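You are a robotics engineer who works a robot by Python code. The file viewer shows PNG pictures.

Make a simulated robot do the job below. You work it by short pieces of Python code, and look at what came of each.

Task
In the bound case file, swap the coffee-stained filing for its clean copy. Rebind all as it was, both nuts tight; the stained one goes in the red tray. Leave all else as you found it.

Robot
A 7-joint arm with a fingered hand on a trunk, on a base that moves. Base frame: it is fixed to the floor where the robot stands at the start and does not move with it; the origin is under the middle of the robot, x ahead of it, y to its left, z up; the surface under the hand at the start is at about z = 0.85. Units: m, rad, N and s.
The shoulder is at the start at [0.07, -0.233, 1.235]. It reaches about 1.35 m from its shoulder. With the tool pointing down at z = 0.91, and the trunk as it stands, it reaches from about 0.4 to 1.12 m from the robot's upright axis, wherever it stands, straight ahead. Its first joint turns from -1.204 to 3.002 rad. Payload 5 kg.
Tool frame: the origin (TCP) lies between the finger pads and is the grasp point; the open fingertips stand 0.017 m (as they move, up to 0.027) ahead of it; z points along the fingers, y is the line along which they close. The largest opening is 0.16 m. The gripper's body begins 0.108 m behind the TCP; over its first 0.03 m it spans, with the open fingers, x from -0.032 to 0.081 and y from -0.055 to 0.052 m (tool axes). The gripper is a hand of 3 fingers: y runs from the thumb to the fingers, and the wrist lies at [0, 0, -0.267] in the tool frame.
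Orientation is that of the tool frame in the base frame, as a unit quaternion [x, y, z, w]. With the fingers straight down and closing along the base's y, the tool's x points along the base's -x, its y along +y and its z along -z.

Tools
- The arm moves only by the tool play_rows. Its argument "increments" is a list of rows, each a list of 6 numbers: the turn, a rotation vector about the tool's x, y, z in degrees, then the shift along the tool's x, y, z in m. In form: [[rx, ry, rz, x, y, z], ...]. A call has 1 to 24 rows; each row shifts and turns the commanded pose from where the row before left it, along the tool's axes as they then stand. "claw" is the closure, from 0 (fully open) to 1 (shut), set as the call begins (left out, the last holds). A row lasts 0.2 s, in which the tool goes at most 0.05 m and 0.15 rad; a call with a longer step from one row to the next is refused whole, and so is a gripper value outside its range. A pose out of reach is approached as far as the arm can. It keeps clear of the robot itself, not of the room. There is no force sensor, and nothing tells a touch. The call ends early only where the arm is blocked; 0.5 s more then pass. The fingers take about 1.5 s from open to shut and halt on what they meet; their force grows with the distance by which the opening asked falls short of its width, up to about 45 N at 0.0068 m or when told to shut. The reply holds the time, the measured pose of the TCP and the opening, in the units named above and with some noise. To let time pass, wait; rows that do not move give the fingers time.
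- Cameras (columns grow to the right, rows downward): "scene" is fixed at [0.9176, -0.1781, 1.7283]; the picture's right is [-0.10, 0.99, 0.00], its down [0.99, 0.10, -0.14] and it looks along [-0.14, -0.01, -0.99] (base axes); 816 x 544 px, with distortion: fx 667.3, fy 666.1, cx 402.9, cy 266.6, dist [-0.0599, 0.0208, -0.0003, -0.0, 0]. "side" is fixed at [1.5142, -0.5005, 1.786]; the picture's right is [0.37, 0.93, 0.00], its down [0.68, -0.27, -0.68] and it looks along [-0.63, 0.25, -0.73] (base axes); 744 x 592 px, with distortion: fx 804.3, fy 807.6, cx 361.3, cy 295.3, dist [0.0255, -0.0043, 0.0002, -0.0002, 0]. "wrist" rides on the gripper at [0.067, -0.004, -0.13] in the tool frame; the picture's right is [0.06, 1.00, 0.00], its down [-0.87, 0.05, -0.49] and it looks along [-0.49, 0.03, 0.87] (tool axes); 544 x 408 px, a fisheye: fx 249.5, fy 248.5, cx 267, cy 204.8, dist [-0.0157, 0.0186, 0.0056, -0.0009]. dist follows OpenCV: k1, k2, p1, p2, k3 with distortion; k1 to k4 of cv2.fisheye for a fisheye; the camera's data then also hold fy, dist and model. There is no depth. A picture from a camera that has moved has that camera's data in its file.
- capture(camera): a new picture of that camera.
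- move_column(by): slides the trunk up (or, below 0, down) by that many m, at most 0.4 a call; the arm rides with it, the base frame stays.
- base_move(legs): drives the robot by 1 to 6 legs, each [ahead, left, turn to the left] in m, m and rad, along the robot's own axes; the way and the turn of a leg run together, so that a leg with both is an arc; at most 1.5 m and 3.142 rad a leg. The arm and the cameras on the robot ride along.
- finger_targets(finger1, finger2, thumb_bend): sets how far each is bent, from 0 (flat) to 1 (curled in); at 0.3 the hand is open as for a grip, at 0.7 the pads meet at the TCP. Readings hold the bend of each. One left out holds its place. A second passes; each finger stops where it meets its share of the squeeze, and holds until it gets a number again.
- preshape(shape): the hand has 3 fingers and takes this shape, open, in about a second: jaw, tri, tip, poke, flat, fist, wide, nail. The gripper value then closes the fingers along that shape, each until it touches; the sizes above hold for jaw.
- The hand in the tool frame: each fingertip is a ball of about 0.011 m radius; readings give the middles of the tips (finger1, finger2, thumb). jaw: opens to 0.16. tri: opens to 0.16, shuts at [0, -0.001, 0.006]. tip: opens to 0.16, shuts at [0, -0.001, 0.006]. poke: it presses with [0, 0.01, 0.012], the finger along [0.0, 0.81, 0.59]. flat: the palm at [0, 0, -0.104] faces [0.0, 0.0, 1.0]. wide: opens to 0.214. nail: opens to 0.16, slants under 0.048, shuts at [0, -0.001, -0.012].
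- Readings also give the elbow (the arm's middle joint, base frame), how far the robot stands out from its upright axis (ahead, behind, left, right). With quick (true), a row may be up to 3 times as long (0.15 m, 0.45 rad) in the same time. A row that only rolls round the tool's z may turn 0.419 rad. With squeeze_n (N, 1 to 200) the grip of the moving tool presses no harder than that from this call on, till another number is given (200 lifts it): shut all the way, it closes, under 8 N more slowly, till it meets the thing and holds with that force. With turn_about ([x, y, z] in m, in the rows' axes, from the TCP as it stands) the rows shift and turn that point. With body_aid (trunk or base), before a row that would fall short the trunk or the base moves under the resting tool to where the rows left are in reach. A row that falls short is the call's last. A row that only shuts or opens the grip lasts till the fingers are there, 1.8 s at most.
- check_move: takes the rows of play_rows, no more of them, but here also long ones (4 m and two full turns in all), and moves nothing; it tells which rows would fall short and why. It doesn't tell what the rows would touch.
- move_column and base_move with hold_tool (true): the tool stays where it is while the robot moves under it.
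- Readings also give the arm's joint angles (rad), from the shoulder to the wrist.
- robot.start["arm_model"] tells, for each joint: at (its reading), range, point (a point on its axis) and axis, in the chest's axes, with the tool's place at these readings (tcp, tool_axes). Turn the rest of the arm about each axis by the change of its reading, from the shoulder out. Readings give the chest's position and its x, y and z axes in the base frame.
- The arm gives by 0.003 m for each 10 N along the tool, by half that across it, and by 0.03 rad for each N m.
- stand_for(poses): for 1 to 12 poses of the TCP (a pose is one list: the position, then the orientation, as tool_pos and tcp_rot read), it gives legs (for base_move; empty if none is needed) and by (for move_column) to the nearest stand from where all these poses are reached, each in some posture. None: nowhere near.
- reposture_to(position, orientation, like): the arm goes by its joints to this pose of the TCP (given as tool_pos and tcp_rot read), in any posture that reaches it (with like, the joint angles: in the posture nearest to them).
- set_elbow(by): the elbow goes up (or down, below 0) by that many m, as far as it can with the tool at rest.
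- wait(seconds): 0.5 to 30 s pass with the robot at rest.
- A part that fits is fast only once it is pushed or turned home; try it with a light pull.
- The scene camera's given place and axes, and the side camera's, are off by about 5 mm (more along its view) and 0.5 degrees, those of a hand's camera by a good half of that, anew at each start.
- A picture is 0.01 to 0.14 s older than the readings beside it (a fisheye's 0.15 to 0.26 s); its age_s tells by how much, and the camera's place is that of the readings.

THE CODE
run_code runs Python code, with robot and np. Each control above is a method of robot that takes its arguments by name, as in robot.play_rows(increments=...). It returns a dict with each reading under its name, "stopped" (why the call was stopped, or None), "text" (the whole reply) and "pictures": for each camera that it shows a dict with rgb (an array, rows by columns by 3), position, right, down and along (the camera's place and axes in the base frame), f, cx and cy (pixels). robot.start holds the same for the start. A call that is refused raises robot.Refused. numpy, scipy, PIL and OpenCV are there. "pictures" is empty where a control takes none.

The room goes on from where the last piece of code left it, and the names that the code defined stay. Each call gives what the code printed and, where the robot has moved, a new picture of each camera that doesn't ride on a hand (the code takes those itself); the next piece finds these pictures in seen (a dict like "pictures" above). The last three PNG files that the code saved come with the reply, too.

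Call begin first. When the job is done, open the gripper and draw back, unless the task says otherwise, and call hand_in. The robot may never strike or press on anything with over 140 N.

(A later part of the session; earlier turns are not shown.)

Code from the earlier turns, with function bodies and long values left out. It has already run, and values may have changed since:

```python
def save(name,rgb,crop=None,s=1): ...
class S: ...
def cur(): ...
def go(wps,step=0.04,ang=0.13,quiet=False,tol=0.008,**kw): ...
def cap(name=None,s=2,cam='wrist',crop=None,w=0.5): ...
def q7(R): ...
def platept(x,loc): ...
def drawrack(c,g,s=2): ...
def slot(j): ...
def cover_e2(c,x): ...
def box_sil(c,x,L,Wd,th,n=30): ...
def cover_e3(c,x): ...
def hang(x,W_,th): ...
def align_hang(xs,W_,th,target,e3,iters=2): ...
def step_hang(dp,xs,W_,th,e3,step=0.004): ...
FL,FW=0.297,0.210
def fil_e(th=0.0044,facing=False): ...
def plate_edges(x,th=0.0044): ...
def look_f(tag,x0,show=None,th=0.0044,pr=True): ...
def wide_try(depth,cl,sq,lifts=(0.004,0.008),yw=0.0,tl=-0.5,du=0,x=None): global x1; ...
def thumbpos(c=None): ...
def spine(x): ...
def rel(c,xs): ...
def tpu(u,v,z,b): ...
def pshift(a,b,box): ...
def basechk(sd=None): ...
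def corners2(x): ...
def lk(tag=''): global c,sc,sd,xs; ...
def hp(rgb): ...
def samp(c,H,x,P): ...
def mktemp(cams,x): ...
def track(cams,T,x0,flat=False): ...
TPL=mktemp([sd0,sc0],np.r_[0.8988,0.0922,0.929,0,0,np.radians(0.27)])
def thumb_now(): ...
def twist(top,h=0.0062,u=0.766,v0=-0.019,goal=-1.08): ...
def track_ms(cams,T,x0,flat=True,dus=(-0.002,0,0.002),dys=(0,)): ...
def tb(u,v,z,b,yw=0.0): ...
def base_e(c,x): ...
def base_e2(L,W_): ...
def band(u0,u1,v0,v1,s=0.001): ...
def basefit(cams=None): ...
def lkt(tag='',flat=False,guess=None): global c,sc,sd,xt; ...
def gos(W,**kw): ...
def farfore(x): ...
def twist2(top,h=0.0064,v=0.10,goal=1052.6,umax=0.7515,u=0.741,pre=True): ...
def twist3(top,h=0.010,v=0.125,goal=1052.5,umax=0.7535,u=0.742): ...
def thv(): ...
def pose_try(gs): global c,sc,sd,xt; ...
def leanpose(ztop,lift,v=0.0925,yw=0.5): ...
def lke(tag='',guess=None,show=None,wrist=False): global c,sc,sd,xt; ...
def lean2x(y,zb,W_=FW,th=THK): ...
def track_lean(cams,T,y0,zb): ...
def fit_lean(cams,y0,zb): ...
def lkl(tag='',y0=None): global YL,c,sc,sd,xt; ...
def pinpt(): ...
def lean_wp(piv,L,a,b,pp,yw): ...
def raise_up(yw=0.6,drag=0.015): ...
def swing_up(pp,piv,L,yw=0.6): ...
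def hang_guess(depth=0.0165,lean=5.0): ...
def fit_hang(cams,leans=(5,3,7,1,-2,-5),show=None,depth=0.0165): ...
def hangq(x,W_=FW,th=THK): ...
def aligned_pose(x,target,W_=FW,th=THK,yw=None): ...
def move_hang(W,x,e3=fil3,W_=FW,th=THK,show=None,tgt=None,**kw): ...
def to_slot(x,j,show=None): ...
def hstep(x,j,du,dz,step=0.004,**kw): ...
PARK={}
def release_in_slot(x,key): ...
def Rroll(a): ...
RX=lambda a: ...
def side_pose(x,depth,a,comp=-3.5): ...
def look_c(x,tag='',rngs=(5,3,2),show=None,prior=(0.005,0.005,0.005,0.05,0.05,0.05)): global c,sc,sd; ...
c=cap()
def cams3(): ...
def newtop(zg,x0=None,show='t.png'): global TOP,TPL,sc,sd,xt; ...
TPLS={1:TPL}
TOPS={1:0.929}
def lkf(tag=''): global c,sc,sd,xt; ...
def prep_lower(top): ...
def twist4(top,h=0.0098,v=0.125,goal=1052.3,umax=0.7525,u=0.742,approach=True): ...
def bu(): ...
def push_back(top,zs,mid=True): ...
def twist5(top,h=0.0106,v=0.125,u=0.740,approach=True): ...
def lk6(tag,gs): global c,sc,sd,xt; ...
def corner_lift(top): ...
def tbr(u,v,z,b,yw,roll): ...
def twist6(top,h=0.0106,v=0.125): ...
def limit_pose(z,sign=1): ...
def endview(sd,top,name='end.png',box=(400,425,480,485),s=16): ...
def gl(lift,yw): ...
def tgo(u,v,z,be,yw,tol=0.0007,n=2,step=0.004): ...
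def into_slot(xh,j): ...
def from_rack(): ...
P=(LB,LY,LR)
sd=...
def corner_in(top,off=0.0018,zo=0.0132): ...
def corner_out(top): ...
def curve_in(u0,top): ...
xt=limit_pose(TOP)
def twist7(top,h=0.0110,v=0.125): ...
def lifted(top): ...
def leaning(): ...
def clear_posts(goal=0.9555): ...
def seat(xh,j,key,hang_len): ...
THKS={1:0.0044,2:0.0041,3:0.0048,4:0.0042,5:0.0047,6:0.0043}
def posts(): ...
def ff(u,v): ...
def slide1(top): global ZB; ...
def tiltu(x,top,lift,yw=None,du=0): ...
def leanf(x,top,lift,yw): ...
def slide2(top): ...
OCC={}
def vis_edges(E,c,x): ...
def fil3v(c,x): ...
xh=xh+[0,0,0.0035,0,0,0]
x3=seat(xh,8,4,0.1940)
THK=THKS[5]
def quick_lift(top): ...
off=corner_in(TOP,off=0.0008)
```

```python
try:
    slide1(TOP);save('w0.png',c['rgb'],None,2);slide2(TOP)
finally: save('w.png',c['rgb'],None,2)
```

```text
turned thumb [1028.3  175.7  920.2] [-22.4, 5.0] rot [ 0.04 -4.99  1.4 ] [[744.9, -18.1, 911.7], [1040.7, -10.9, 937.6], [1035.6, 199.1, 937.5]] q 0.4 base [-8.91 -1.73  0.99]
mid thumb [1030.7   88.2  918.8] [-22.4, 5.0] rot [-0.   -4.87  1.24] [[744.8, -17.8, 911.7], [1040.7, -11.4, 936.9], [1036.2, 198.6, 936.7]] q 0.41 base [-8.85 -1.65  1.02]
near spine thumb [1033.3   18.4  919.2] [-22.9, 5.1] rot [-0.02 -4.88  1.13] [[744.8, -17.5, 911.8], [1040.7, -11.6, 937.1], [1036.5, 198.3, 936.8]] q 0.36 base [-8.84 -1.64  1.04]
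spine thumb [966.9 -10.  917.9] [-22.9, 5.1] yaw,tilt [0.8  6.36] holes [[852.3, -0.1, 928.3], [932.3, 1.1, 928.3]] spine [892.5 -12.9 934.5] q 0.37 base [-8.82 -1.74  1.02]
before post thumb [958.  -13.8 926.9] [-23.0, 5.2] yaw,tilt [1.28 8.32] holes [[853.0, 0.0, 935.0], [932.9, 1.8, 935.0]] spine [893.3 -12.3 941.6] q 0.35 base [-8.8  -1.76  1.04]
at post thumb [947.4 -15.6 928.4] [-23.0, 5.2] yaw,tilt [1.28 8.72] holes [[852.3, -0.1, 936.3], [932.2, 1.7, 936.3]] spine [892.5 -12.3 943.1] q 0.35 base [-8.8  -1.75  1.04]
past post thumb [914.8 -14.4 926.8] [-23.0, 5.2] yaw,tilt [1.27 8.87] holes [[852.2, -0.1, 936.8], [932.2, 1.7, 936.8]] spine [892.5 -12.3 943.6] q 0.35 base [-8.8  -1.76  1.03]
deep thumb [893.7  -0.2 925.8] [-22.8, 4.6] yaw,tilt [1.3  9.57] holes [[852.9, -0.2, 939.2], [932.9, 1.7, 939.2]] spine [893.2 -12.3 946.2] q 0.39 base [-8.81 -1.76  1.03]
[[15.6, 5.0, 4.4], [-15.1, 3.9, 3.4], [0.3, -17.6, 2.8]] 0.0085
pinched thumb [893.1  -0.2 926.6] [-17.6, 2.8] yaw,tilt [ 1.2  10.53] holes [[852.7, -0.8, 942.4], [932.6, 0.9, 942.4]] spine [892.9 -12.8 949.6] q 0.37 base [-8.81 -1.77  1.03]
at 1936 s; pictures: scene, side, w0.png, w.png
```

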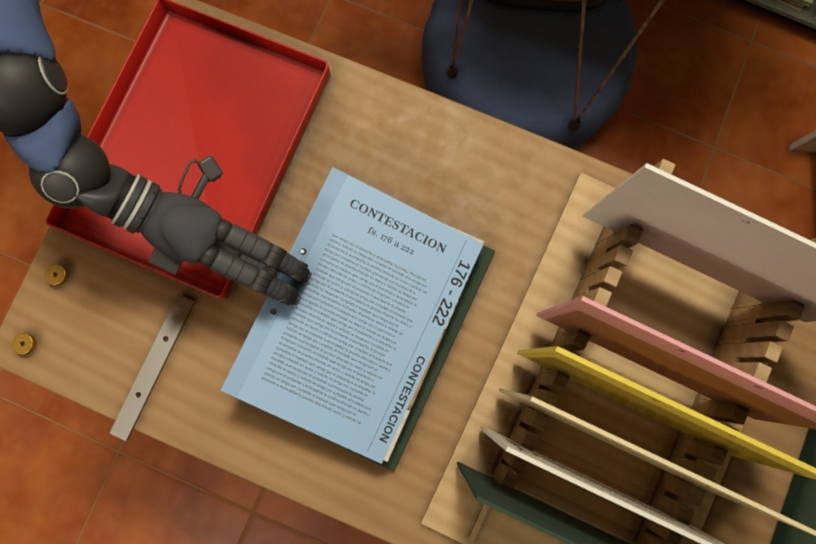

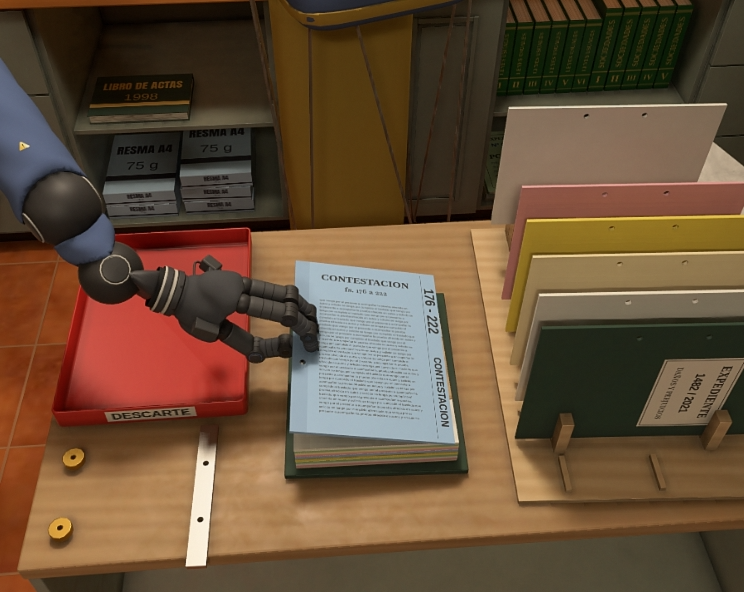

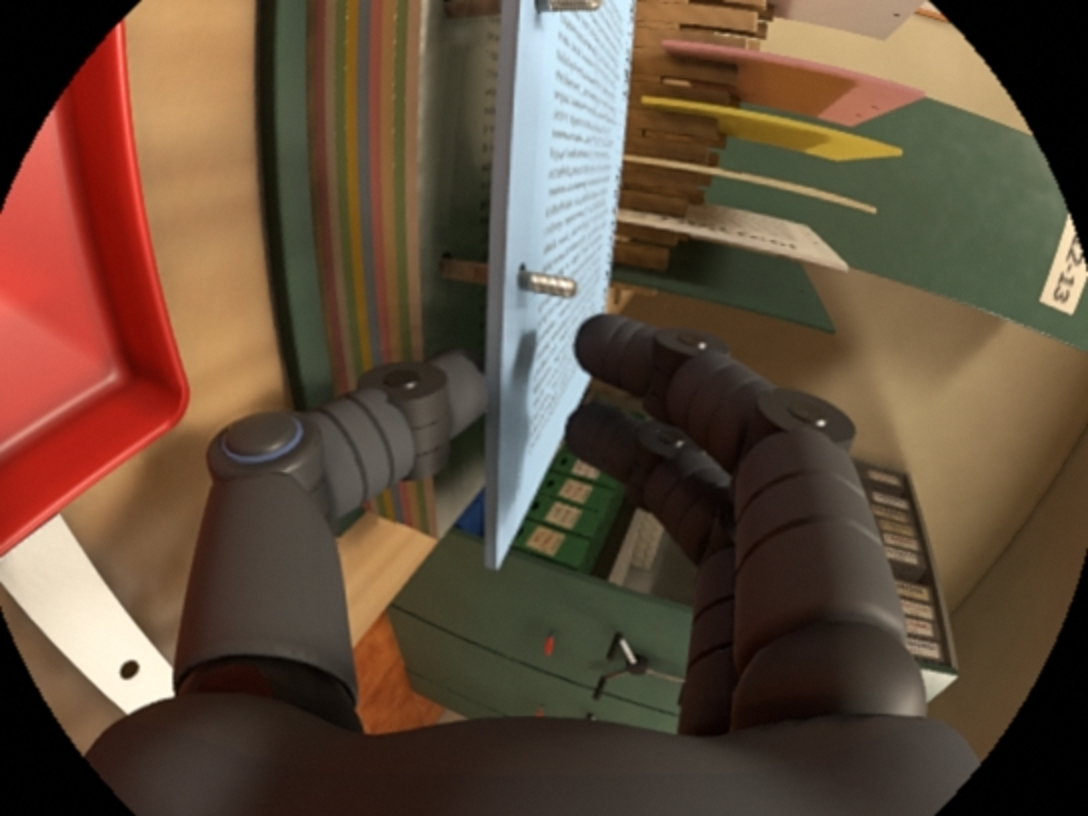

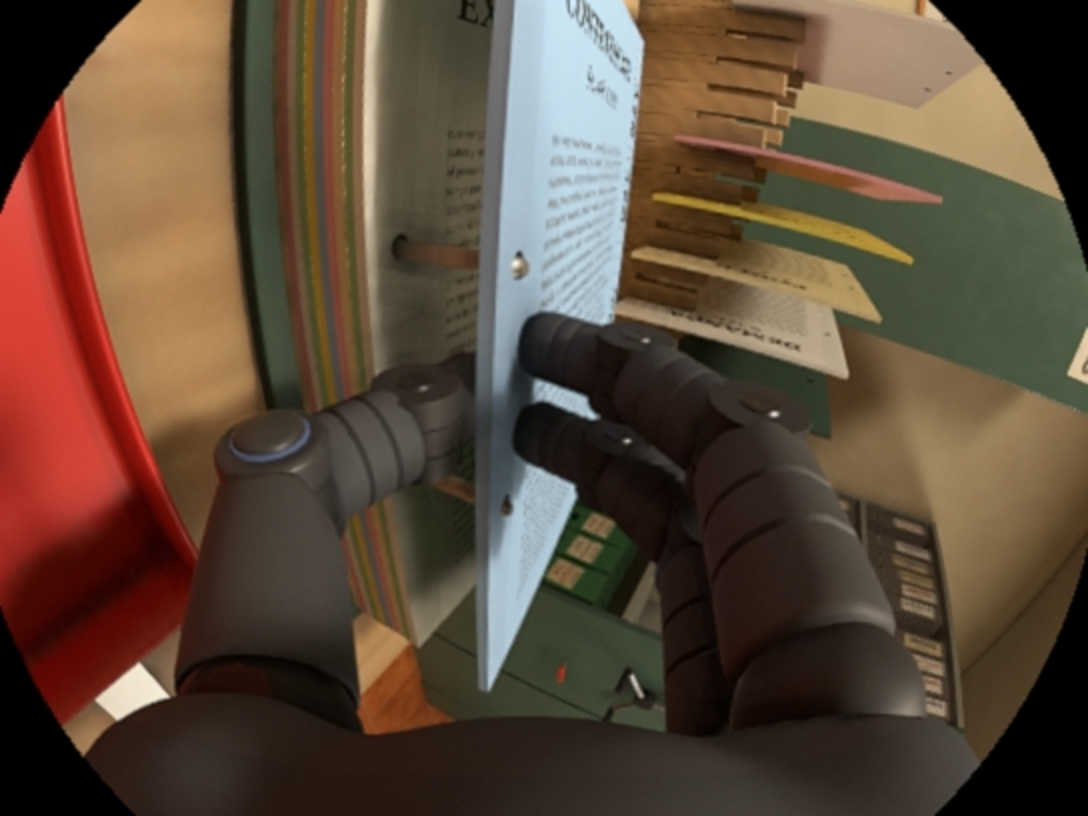

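```python
clear_posts()
PP,PIV,LL=raise_up(yw=1.0,drag=0.012)
swing_up(PP,PIV,LL,yw=1.0)
cs=cams3();xh=fit_hang(cs,show='h0.png');HL=cur()[2]-hangq(xh,FW,THK)[0][2];print('hang length',HL)
assert S.fitinfo['inl']>130
xh=to_slot(xh,10,show='h.png')
```

```text
clear thumb [894.2  -0.4 939.9] [-15.6, 3.7] yaw,tilt [ 1.12 14.45] holes [[852.6, -1.2, 955.5], [932.6, 0.4, 955.5]] spine [892.9 -12.8 963.6] q 0.37 base [-8.82 -1.76  1.03]
L 0.18815624562873604 a 14.450927604846191 14.453533187366208
square thumb [892.9   7.4 986.3] [-16.3, 1.8] yaw,tilt [ 0.88 30.22] holes [[851.7, 7.0, 1005.3], [931.7, 8.2, 1005.3]] spine [ 891.8   -2.1 1016.4] q 0.44 base [-8.81 -1.77  1.02]
[[14.8, 4.9, 4.0], [-15.1, 3.9, 3.4], [0.2, -16.3, 1.8]] [  0.6  -1.6 -17.8]
[[14.7, 3.7, 4.3], [-14.6, 4.1, 3.7], [0.0, -17.4, 2.5]] 0.0075
lean start 5 sd [0.04 0.06 0.08] [0.03 0.03 0.04] inl 178/194
bottom [916.7 108.5 997.9] yaw -0.0 roll -0.21 lean -3.81
hang length 0.19205283530549888
bottom [ 737.6  438.2 1056.7] yaw 0.56 roll 0.32 lean 1.43
     sd [0.1  0.1  0.17] [0.04 0.05 0.07] inl 102/122 vs carried [-2.7  3.2 -2.9] vs slot [ 0.3  3.2 72.1] gap 0.0073
bottom [ 739.2  435.2 1001.3] yaw 1.11 roll -0.05 lean 0.12
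     sd [0.1  0.11 0.16] [0.04 0.05 0.07] inl 99/116 vs carried [-1.1  0.2  0.7] vs slot [ 1.9  0.2 16.7] gap 0.0073
at 1956 s; pictures: scene, side, h0.png, h.png
```

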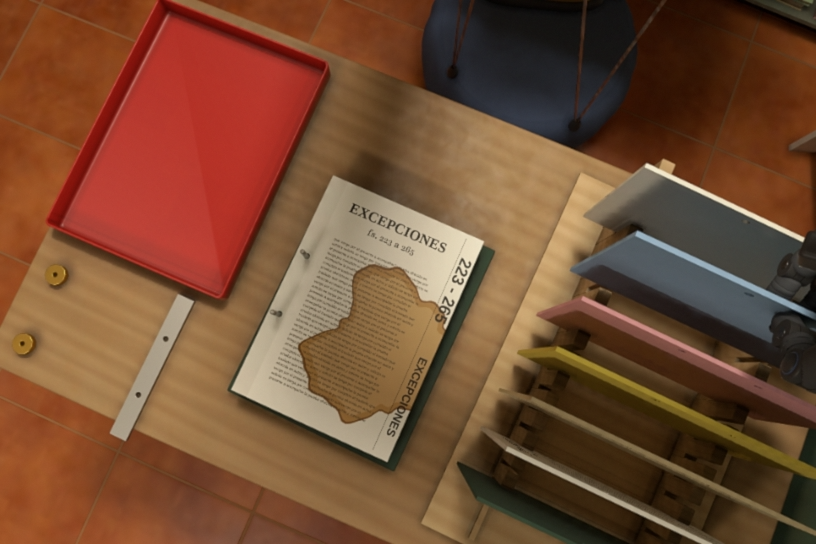

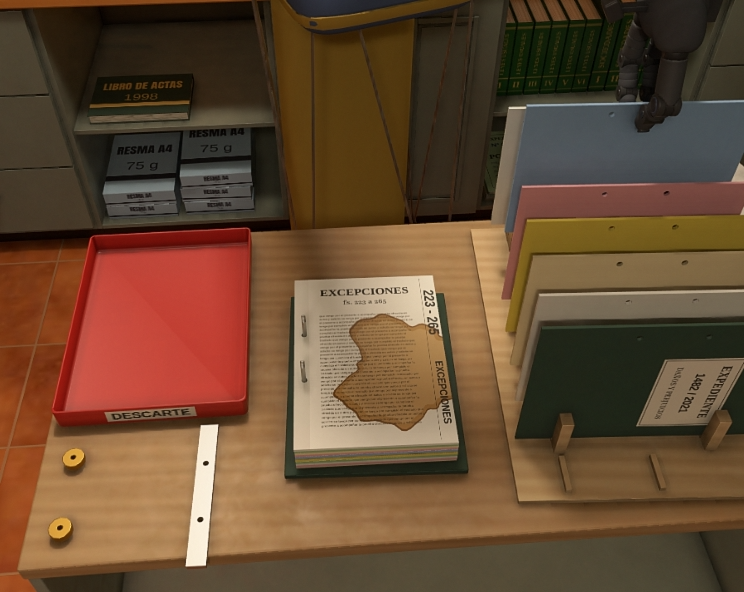

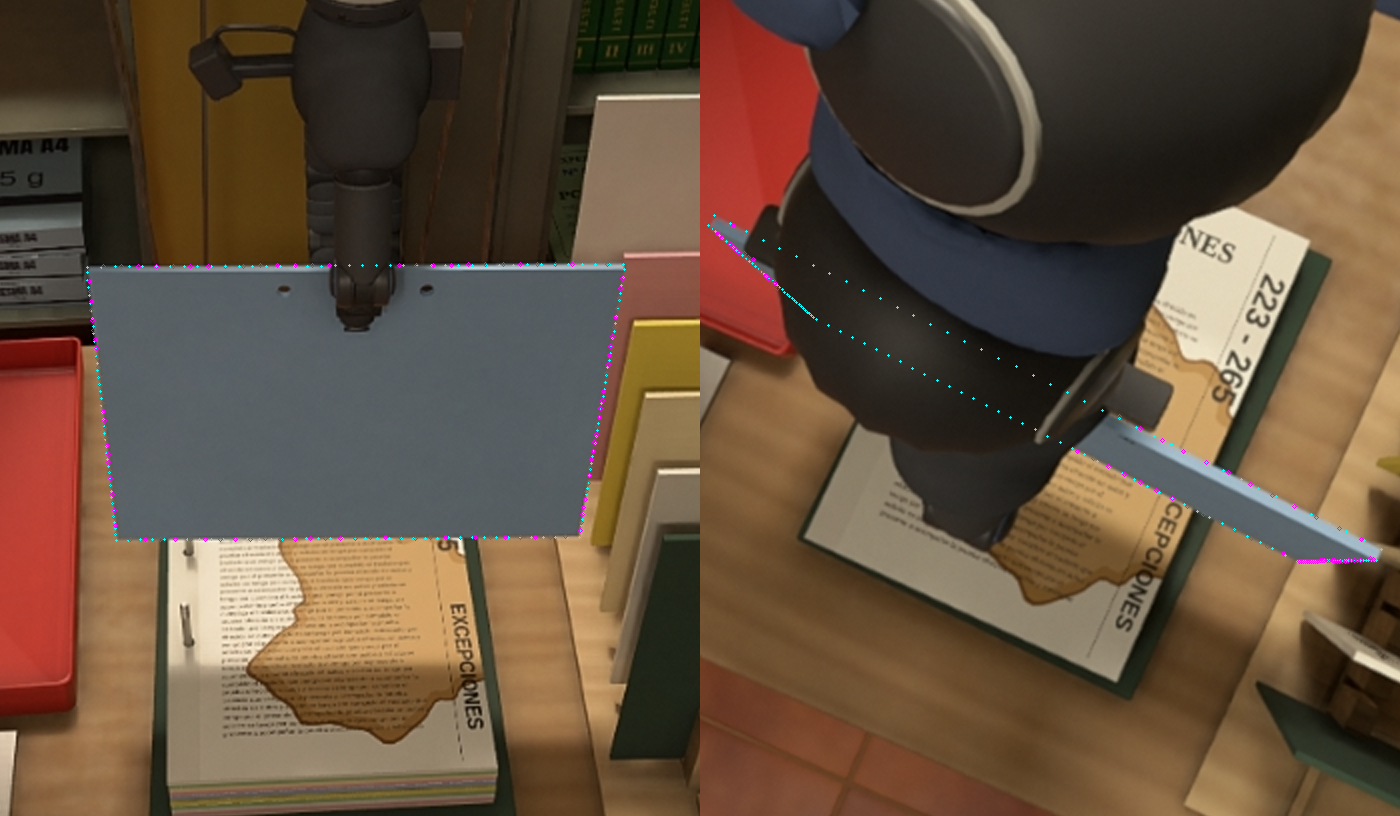

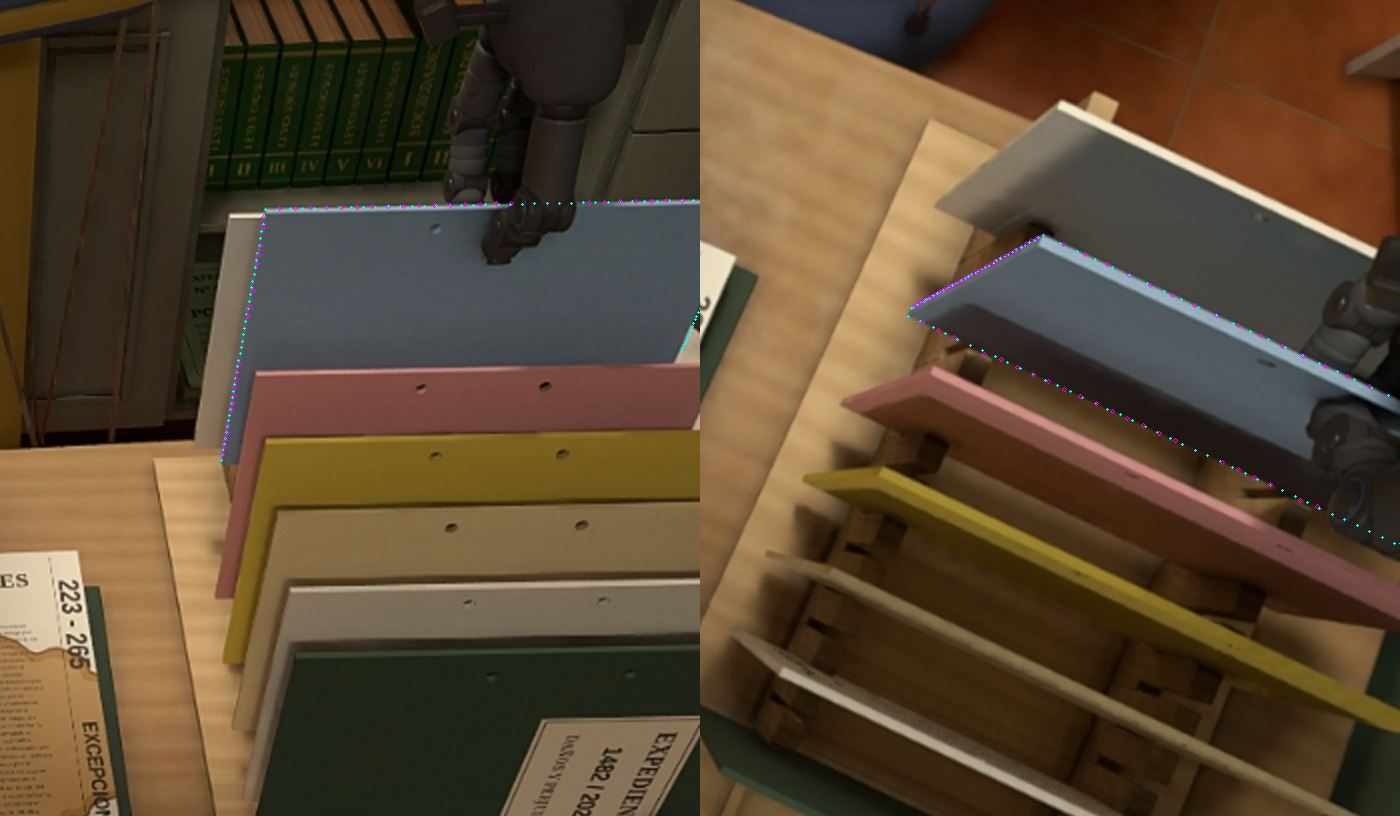

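```python
xh=into_slot(xh,10)
xh=move_hang([(cur()+[0.001,0,-0.03],None)],xh,tgt=slot(10),step=0.006,show='h.png')
print(cur()[2]-hangq(xh,FW,THK)[0][2]);cap('w.png')
```

```text
bottom [739.4 434.8 983. ] yaw 1.31 roll -0.29 lean 0.08
     sd [0.1  0.09 0.18] [0.05 0.05 0.06] inl 111/117 vs carried [-0.8 -0.4 -4.5] vs slot [ 2.1 -0.2 -1.5] gap 0.0074
bottom [735.3 433.4 986.7] yaw 1.14 roll -0.58 lean 0.17
     sd [0.1  0.09 0.17] [0.04 0.05 0.06] inl 119/126 vs carried [-0.3 -1.4 -0.9] vs slot [-2.  -1.6  2.1] gap 0.0065
bottom [735.2 433.6 977.9] yaw 1.12 roll -0.49 lean 0.22
     sd [0.1  0.09 0.17] [0.04 0.05 0.06] inl 116/128 vs carried [-0.1  0.2 -0.8] vs slot [-2.1 -1.4 -6.7] gap 0.0064
bottom [735.4 433.8 948.6] yaw 1.2 roll -0.43 lean 0.54
     sd [0.09 0.09 0.17] [0.05 0.05 0.06] inl 115/128 vs carried [-0.8  0.2  0.8] vs slot [ -1.9  -1.2 -35.9] gap 0.0069
0.2002744831860802
at 1964 s; pictures: scene, side, h.png, w.png
```

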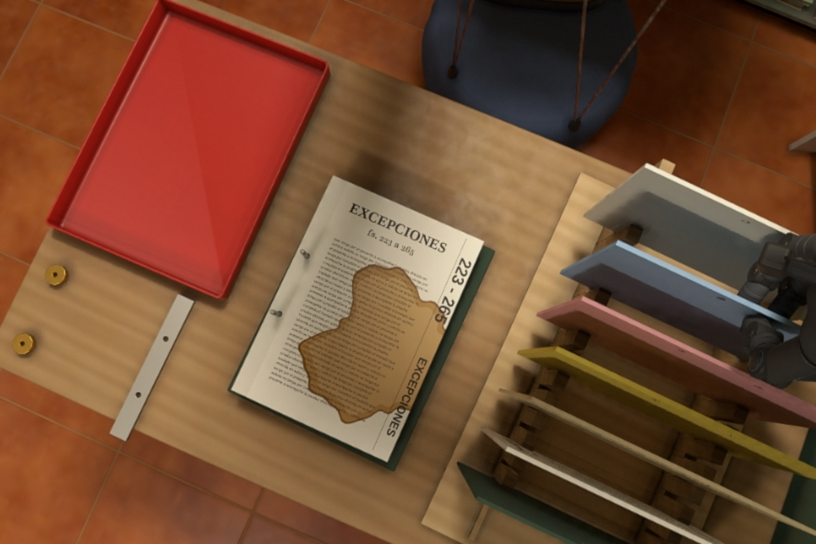

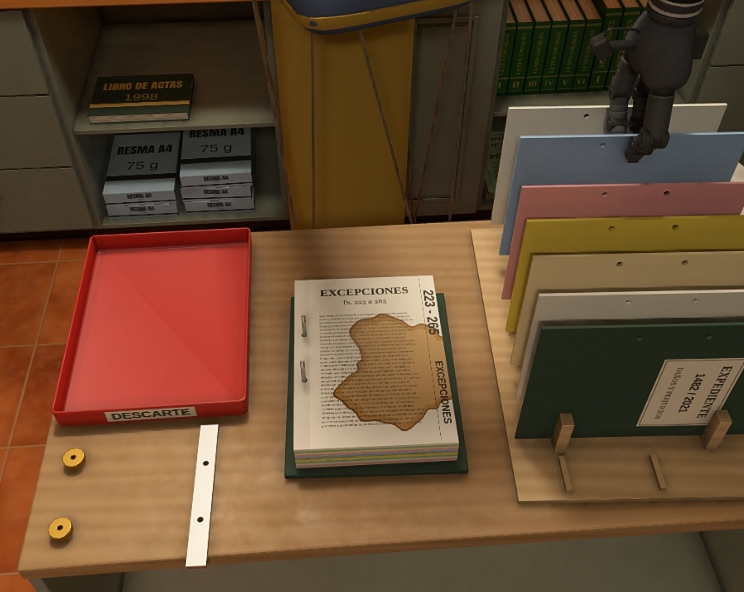

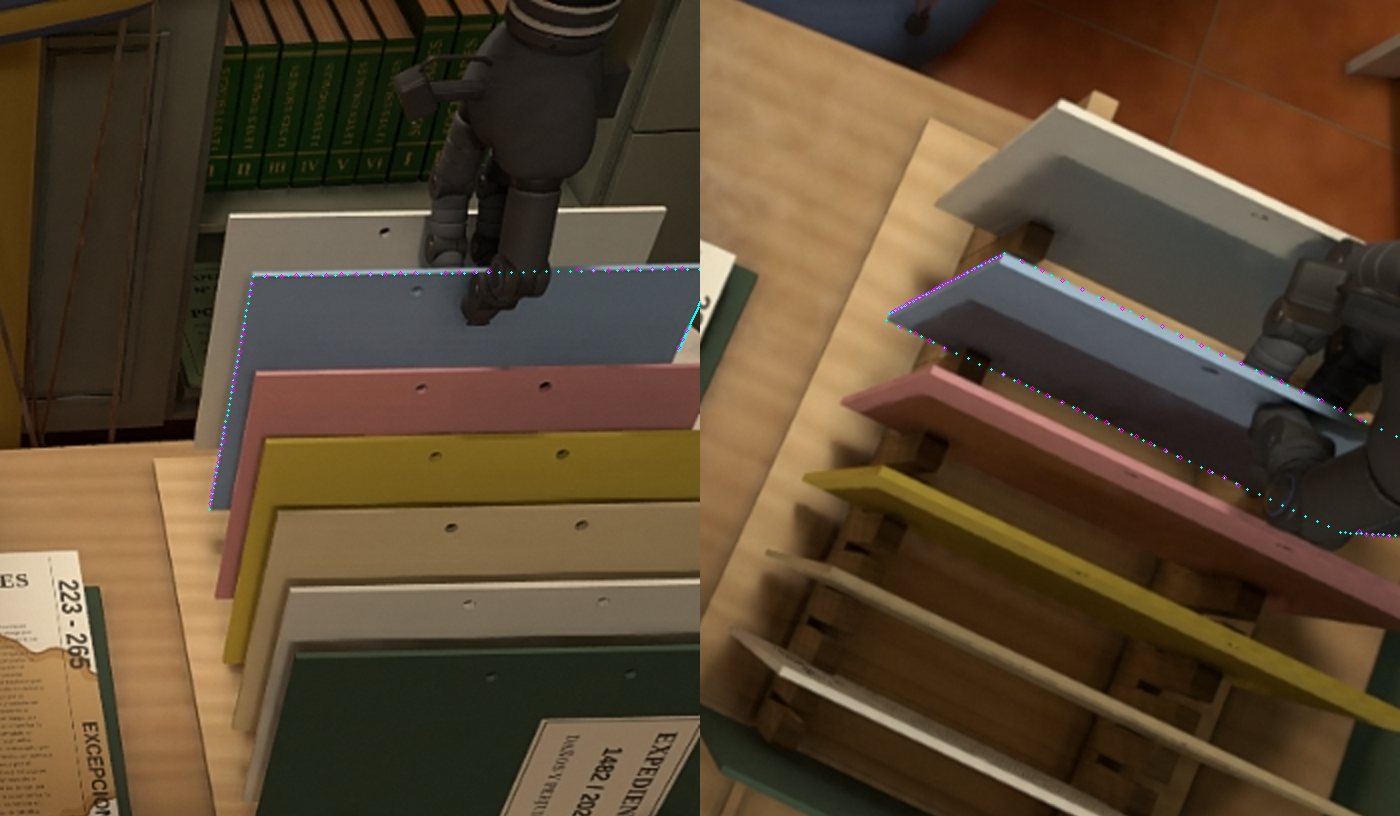

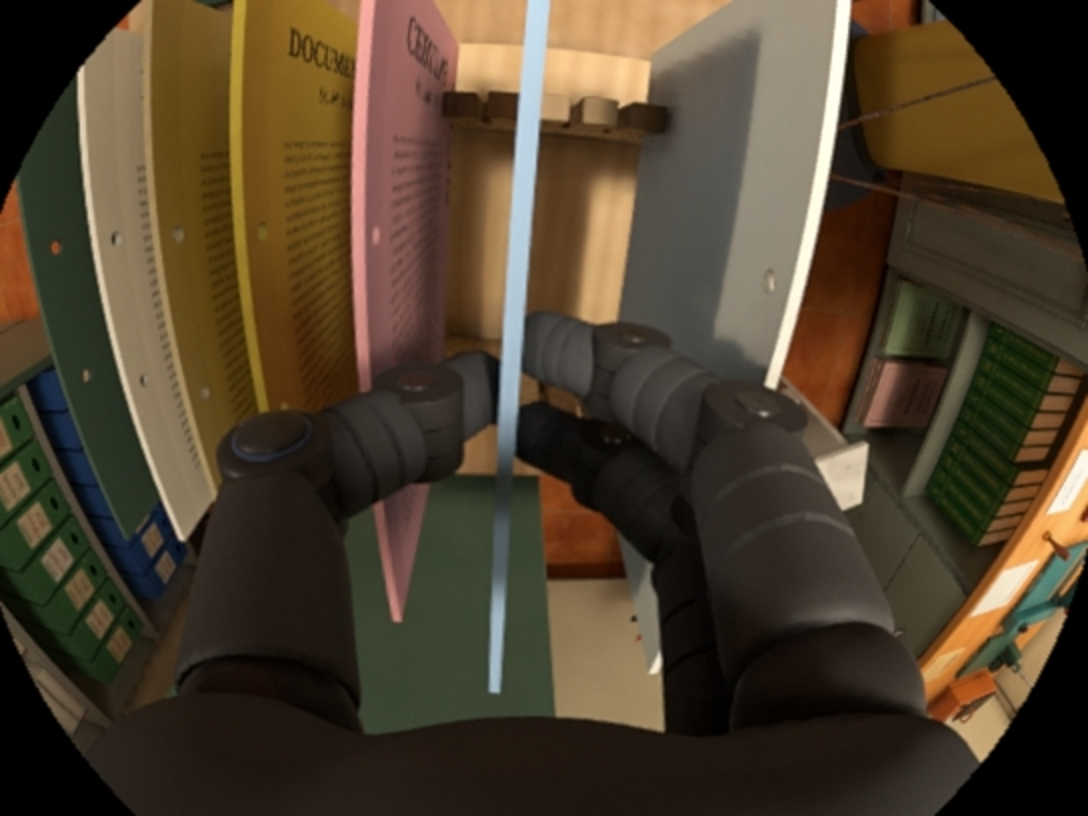

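```python
xh=xh+[0,0,0.0045,0,0,0]
x3=seat(xh,10,5,0.1950);OCC[5]=(x3,FL,FW)
THK=THKS[6]
newtop(0.9069,x0=limit_pose(0.9069));TPLS[6]=TPL;TOPS[6]=TOP;print(TOPS,farfore(xt),farfore(limit_pose(0.92)))
endview(sd,TOP,box=(395,425,475,485))
```

```text
down -0.0283
[[15.2, 20.2, 7.0], [-15.1, 18.9, 5.8], [0.6, -21.3, 5.3]]
bottom [735.4 434.  920.6] yaw 0.94 roll 0.01 lean 0.05
bottom [735.3 433.8 920.4] yaw 1.05 roll -0.05 lean 0.02
sd [0.09 0.09 0.16] [0.05 0.05 0.06] inl 116/123
top pos [888.7  91.  907.1] rot [-0.   -0.    2.34] sd [0.06 0.04 0.14] [0.05 0.05 0.02] inl 216/216
base [-8.81 -1.82  1.06]
{1: 0.929, 2: np.float64(0.9246926430739111), 3: np.float64(0.9205826601886401), 4: np.float64(0.9157177864387614), 5: np.float64(0.9115943974337783), 6: np.float64(0.9071133105732097)} 1033.3131051063879 1031.77362478077
at 1970 s; pictures: scene, side, rel.png, t.png, end.png
```

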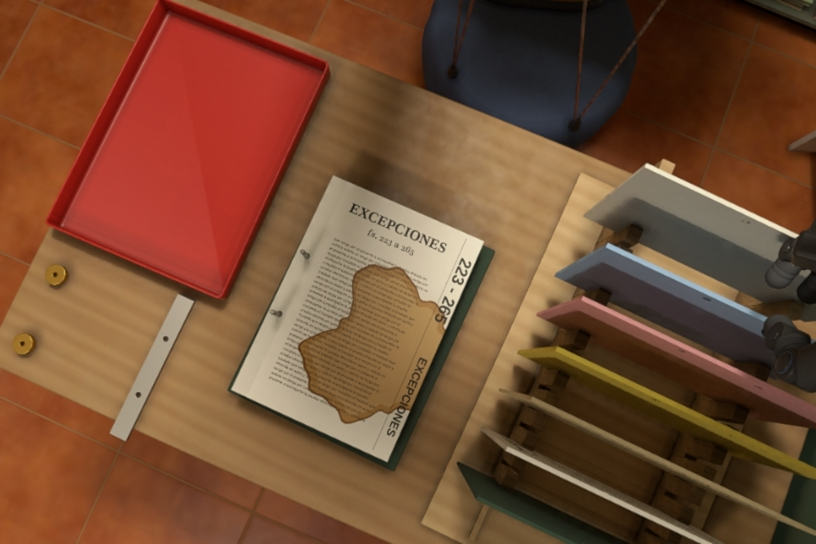

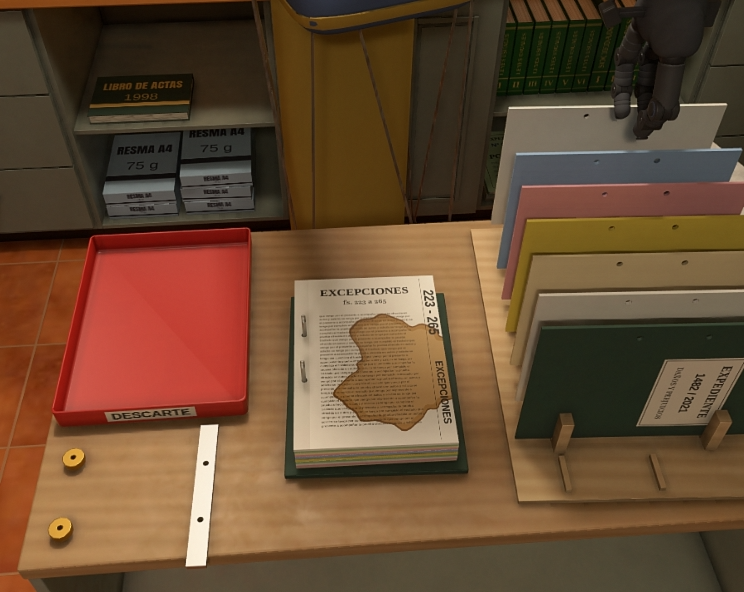

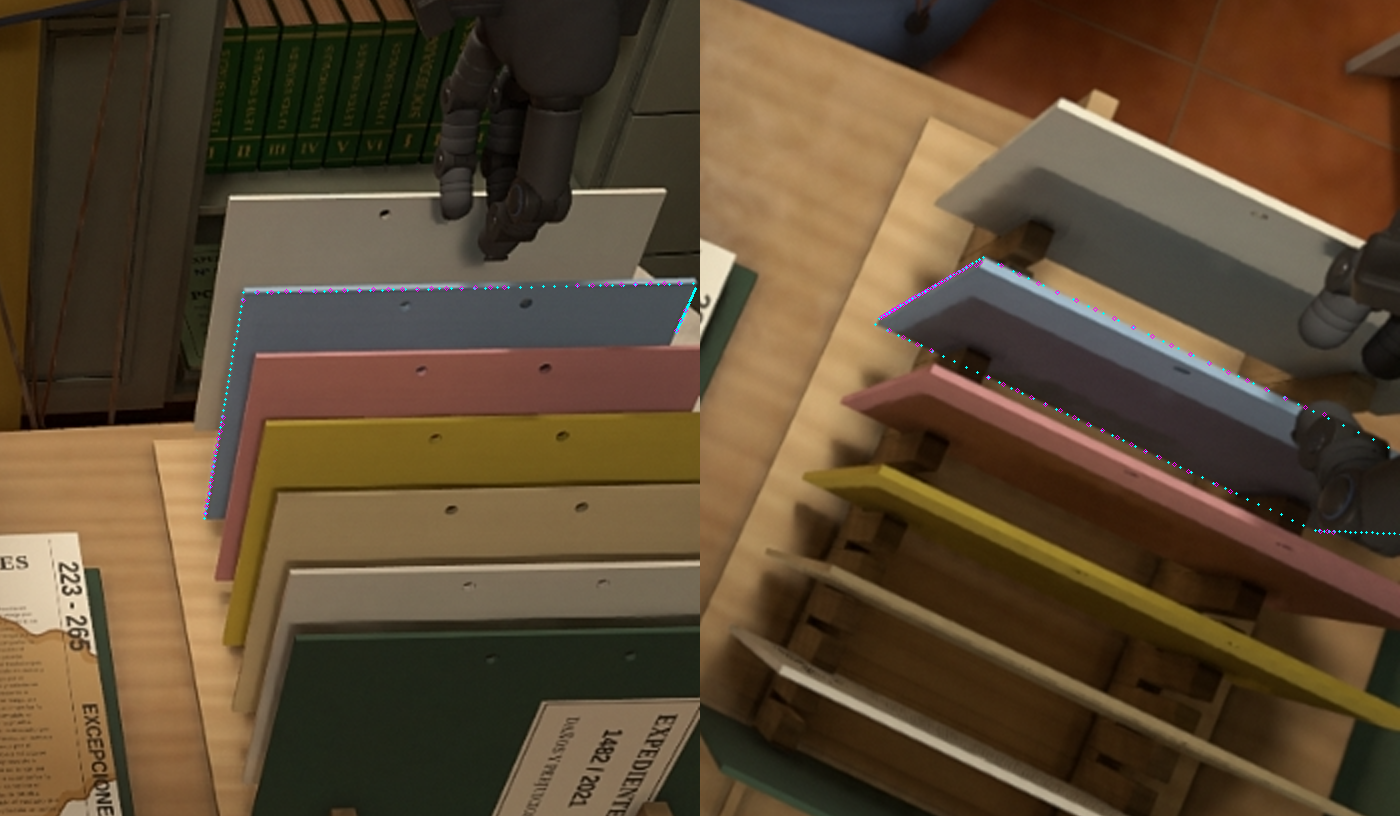

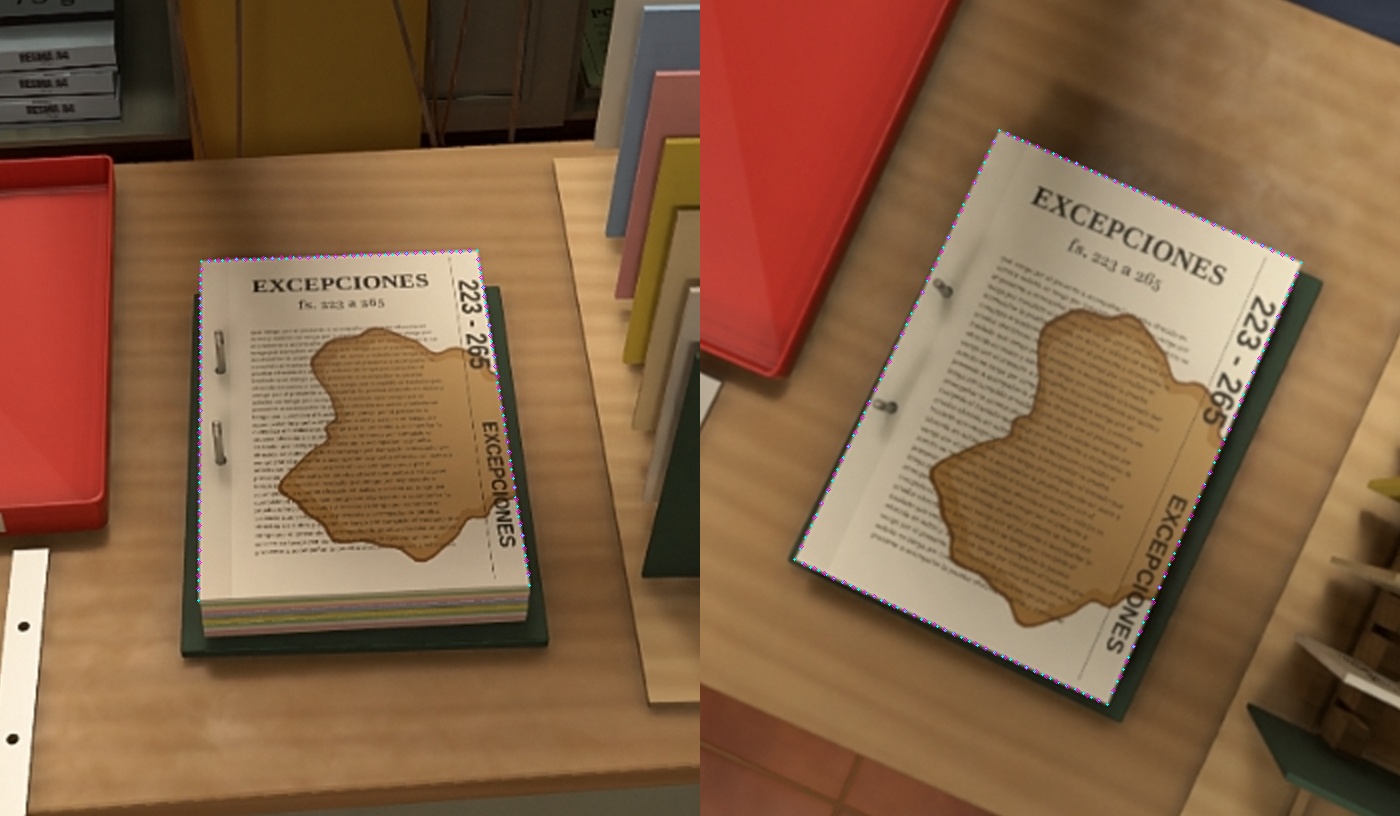

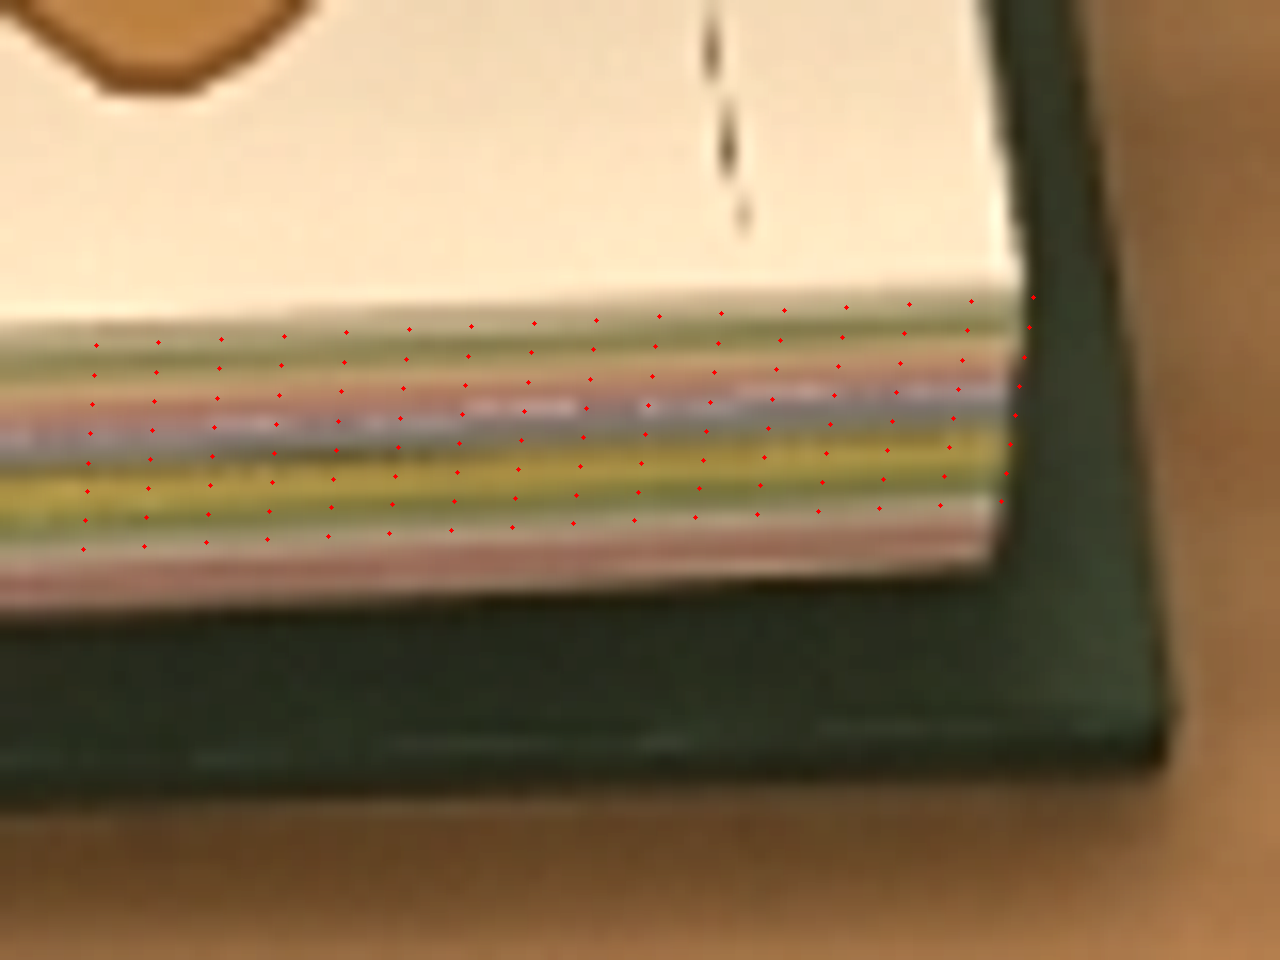

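```python
PARK[5]['x']=PARK[5]['x']+[0,0,0.0042,0,0,0];OCC[5]=(PARK[5]['x'],FL,FW)
from_rack()
twist7(TOP,h=0.0111)
```

```text
[[14.9, 22.2, 6.1], [-15.4, 21.2, 5.6], [0.1, -23.2, 5.7]]
goal 1042.5
z vision 0.0114 reading 0.0111
0.738 thumb [738.6 124.4 917.4] [-23.2, 5.7] u 893.6 yaw 0.41 far 1041.4 q 0.29 base [-8.81 -1.84  1.04]
0.7388 thumb [739.6 124.7 917.5] [-23.2, 5.7] u 894.2 yaw 0.02 far 1042.7 q 0.29 base [-8.81 -1.8   1.02]
done thumb [722.3 124.1 916.6] [-23.2, 5.7] u 894.2 yaw 0.04 far 1042.6 q 0.26 base [-8.81 -1.79  1.01]
at 1988 s; pictures: scene, side, end.png
```

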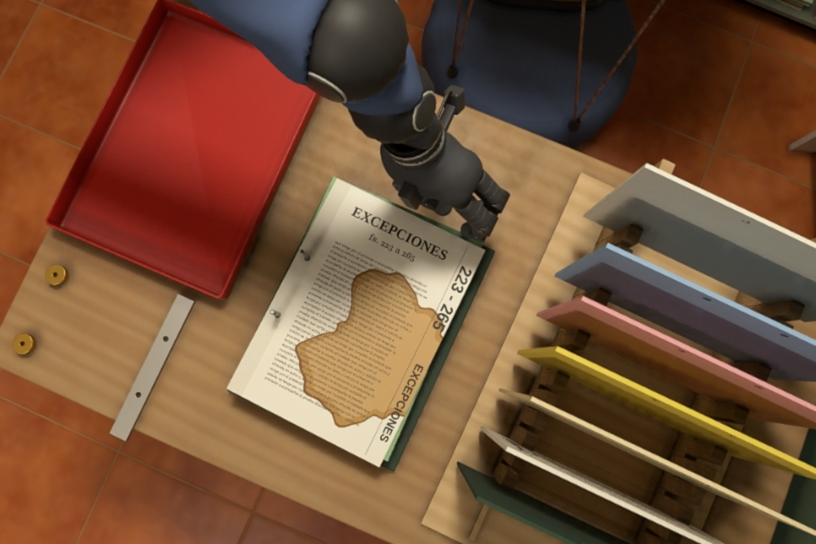

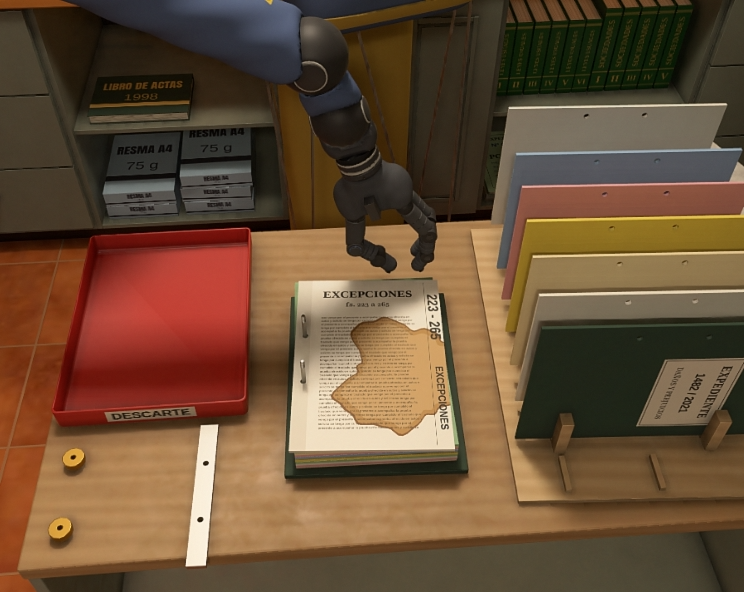

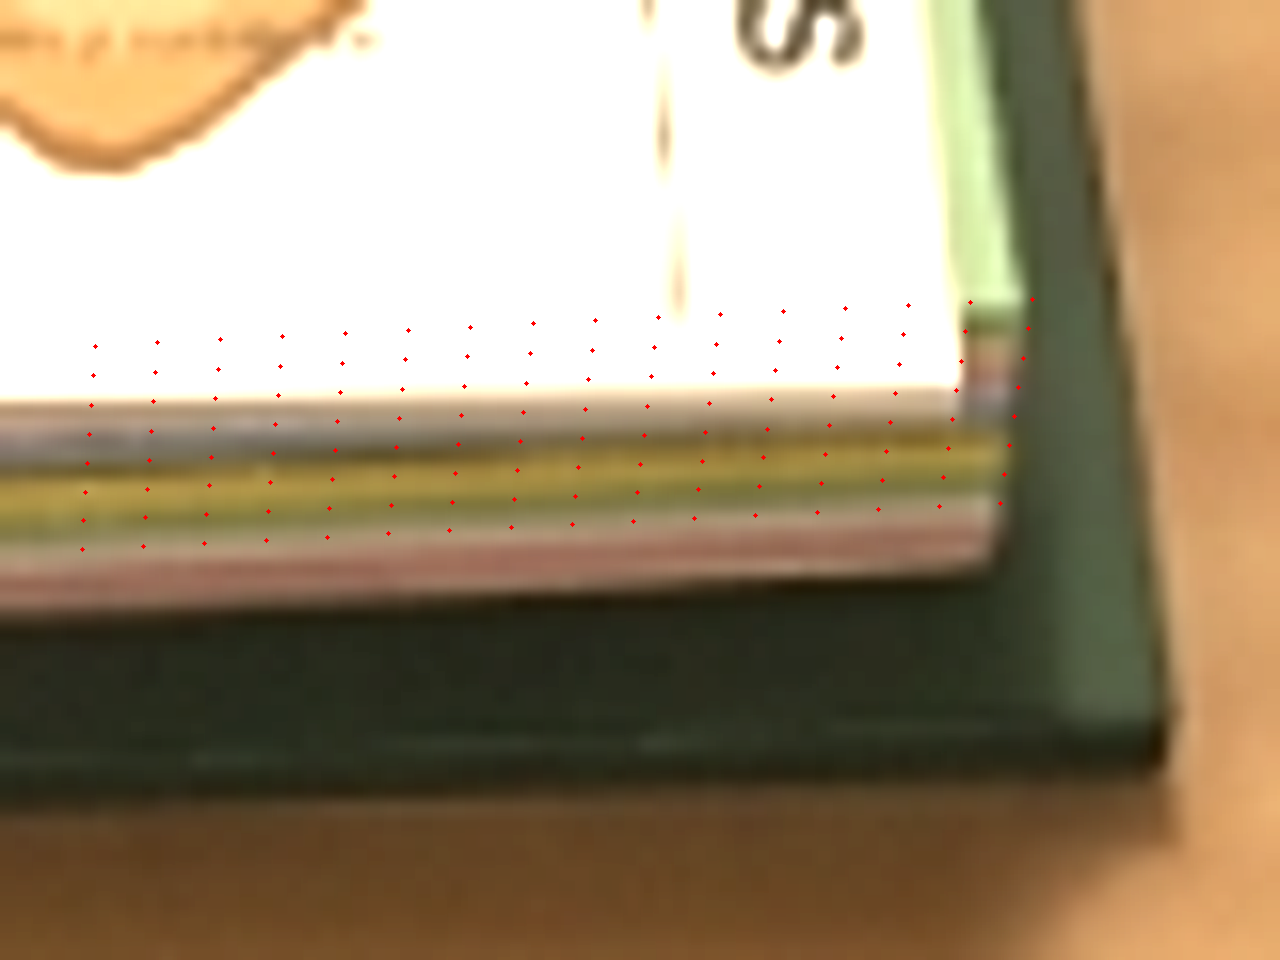

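```python
x00=xt.copy();off=corner_in(TOP,off=0.0008);print(off,S.cin)
zb=TOP-THK;uc,vv,dz=S.cin
try:
    if off<2.5: quick_lift(TOP)
    else: lkf('not lifted')
finally: save('w.png',c['rgb'],None,2);save('sd.png',sd['rgb'],(270,340,510,500),6)
```

```text
offset vision 13.6 reading 13.6 z -10.9 -12.1
offset vision 9.5 reading 10.2 z -11.8 -12.9
offset vision 4.7 reading 4.1 z -13.4 -15.3
offset vision 4.1 reading 2.2 z -12.0 -12.8
3.1450448637992956 (np.float64(1.0410582083499973), np.float64(0.18321030813279582), np.float64(-0.0009541154356975332))
not lifted thumb [1044.6  182.9  890. ] [-23.5, 4.6] u 893.5 yaw 0.44 far 1041.3 q 0.3 base [-8.78 -1.82  0.98]
at 2006 s; pictures: scene, side, w.png, sd.png
```

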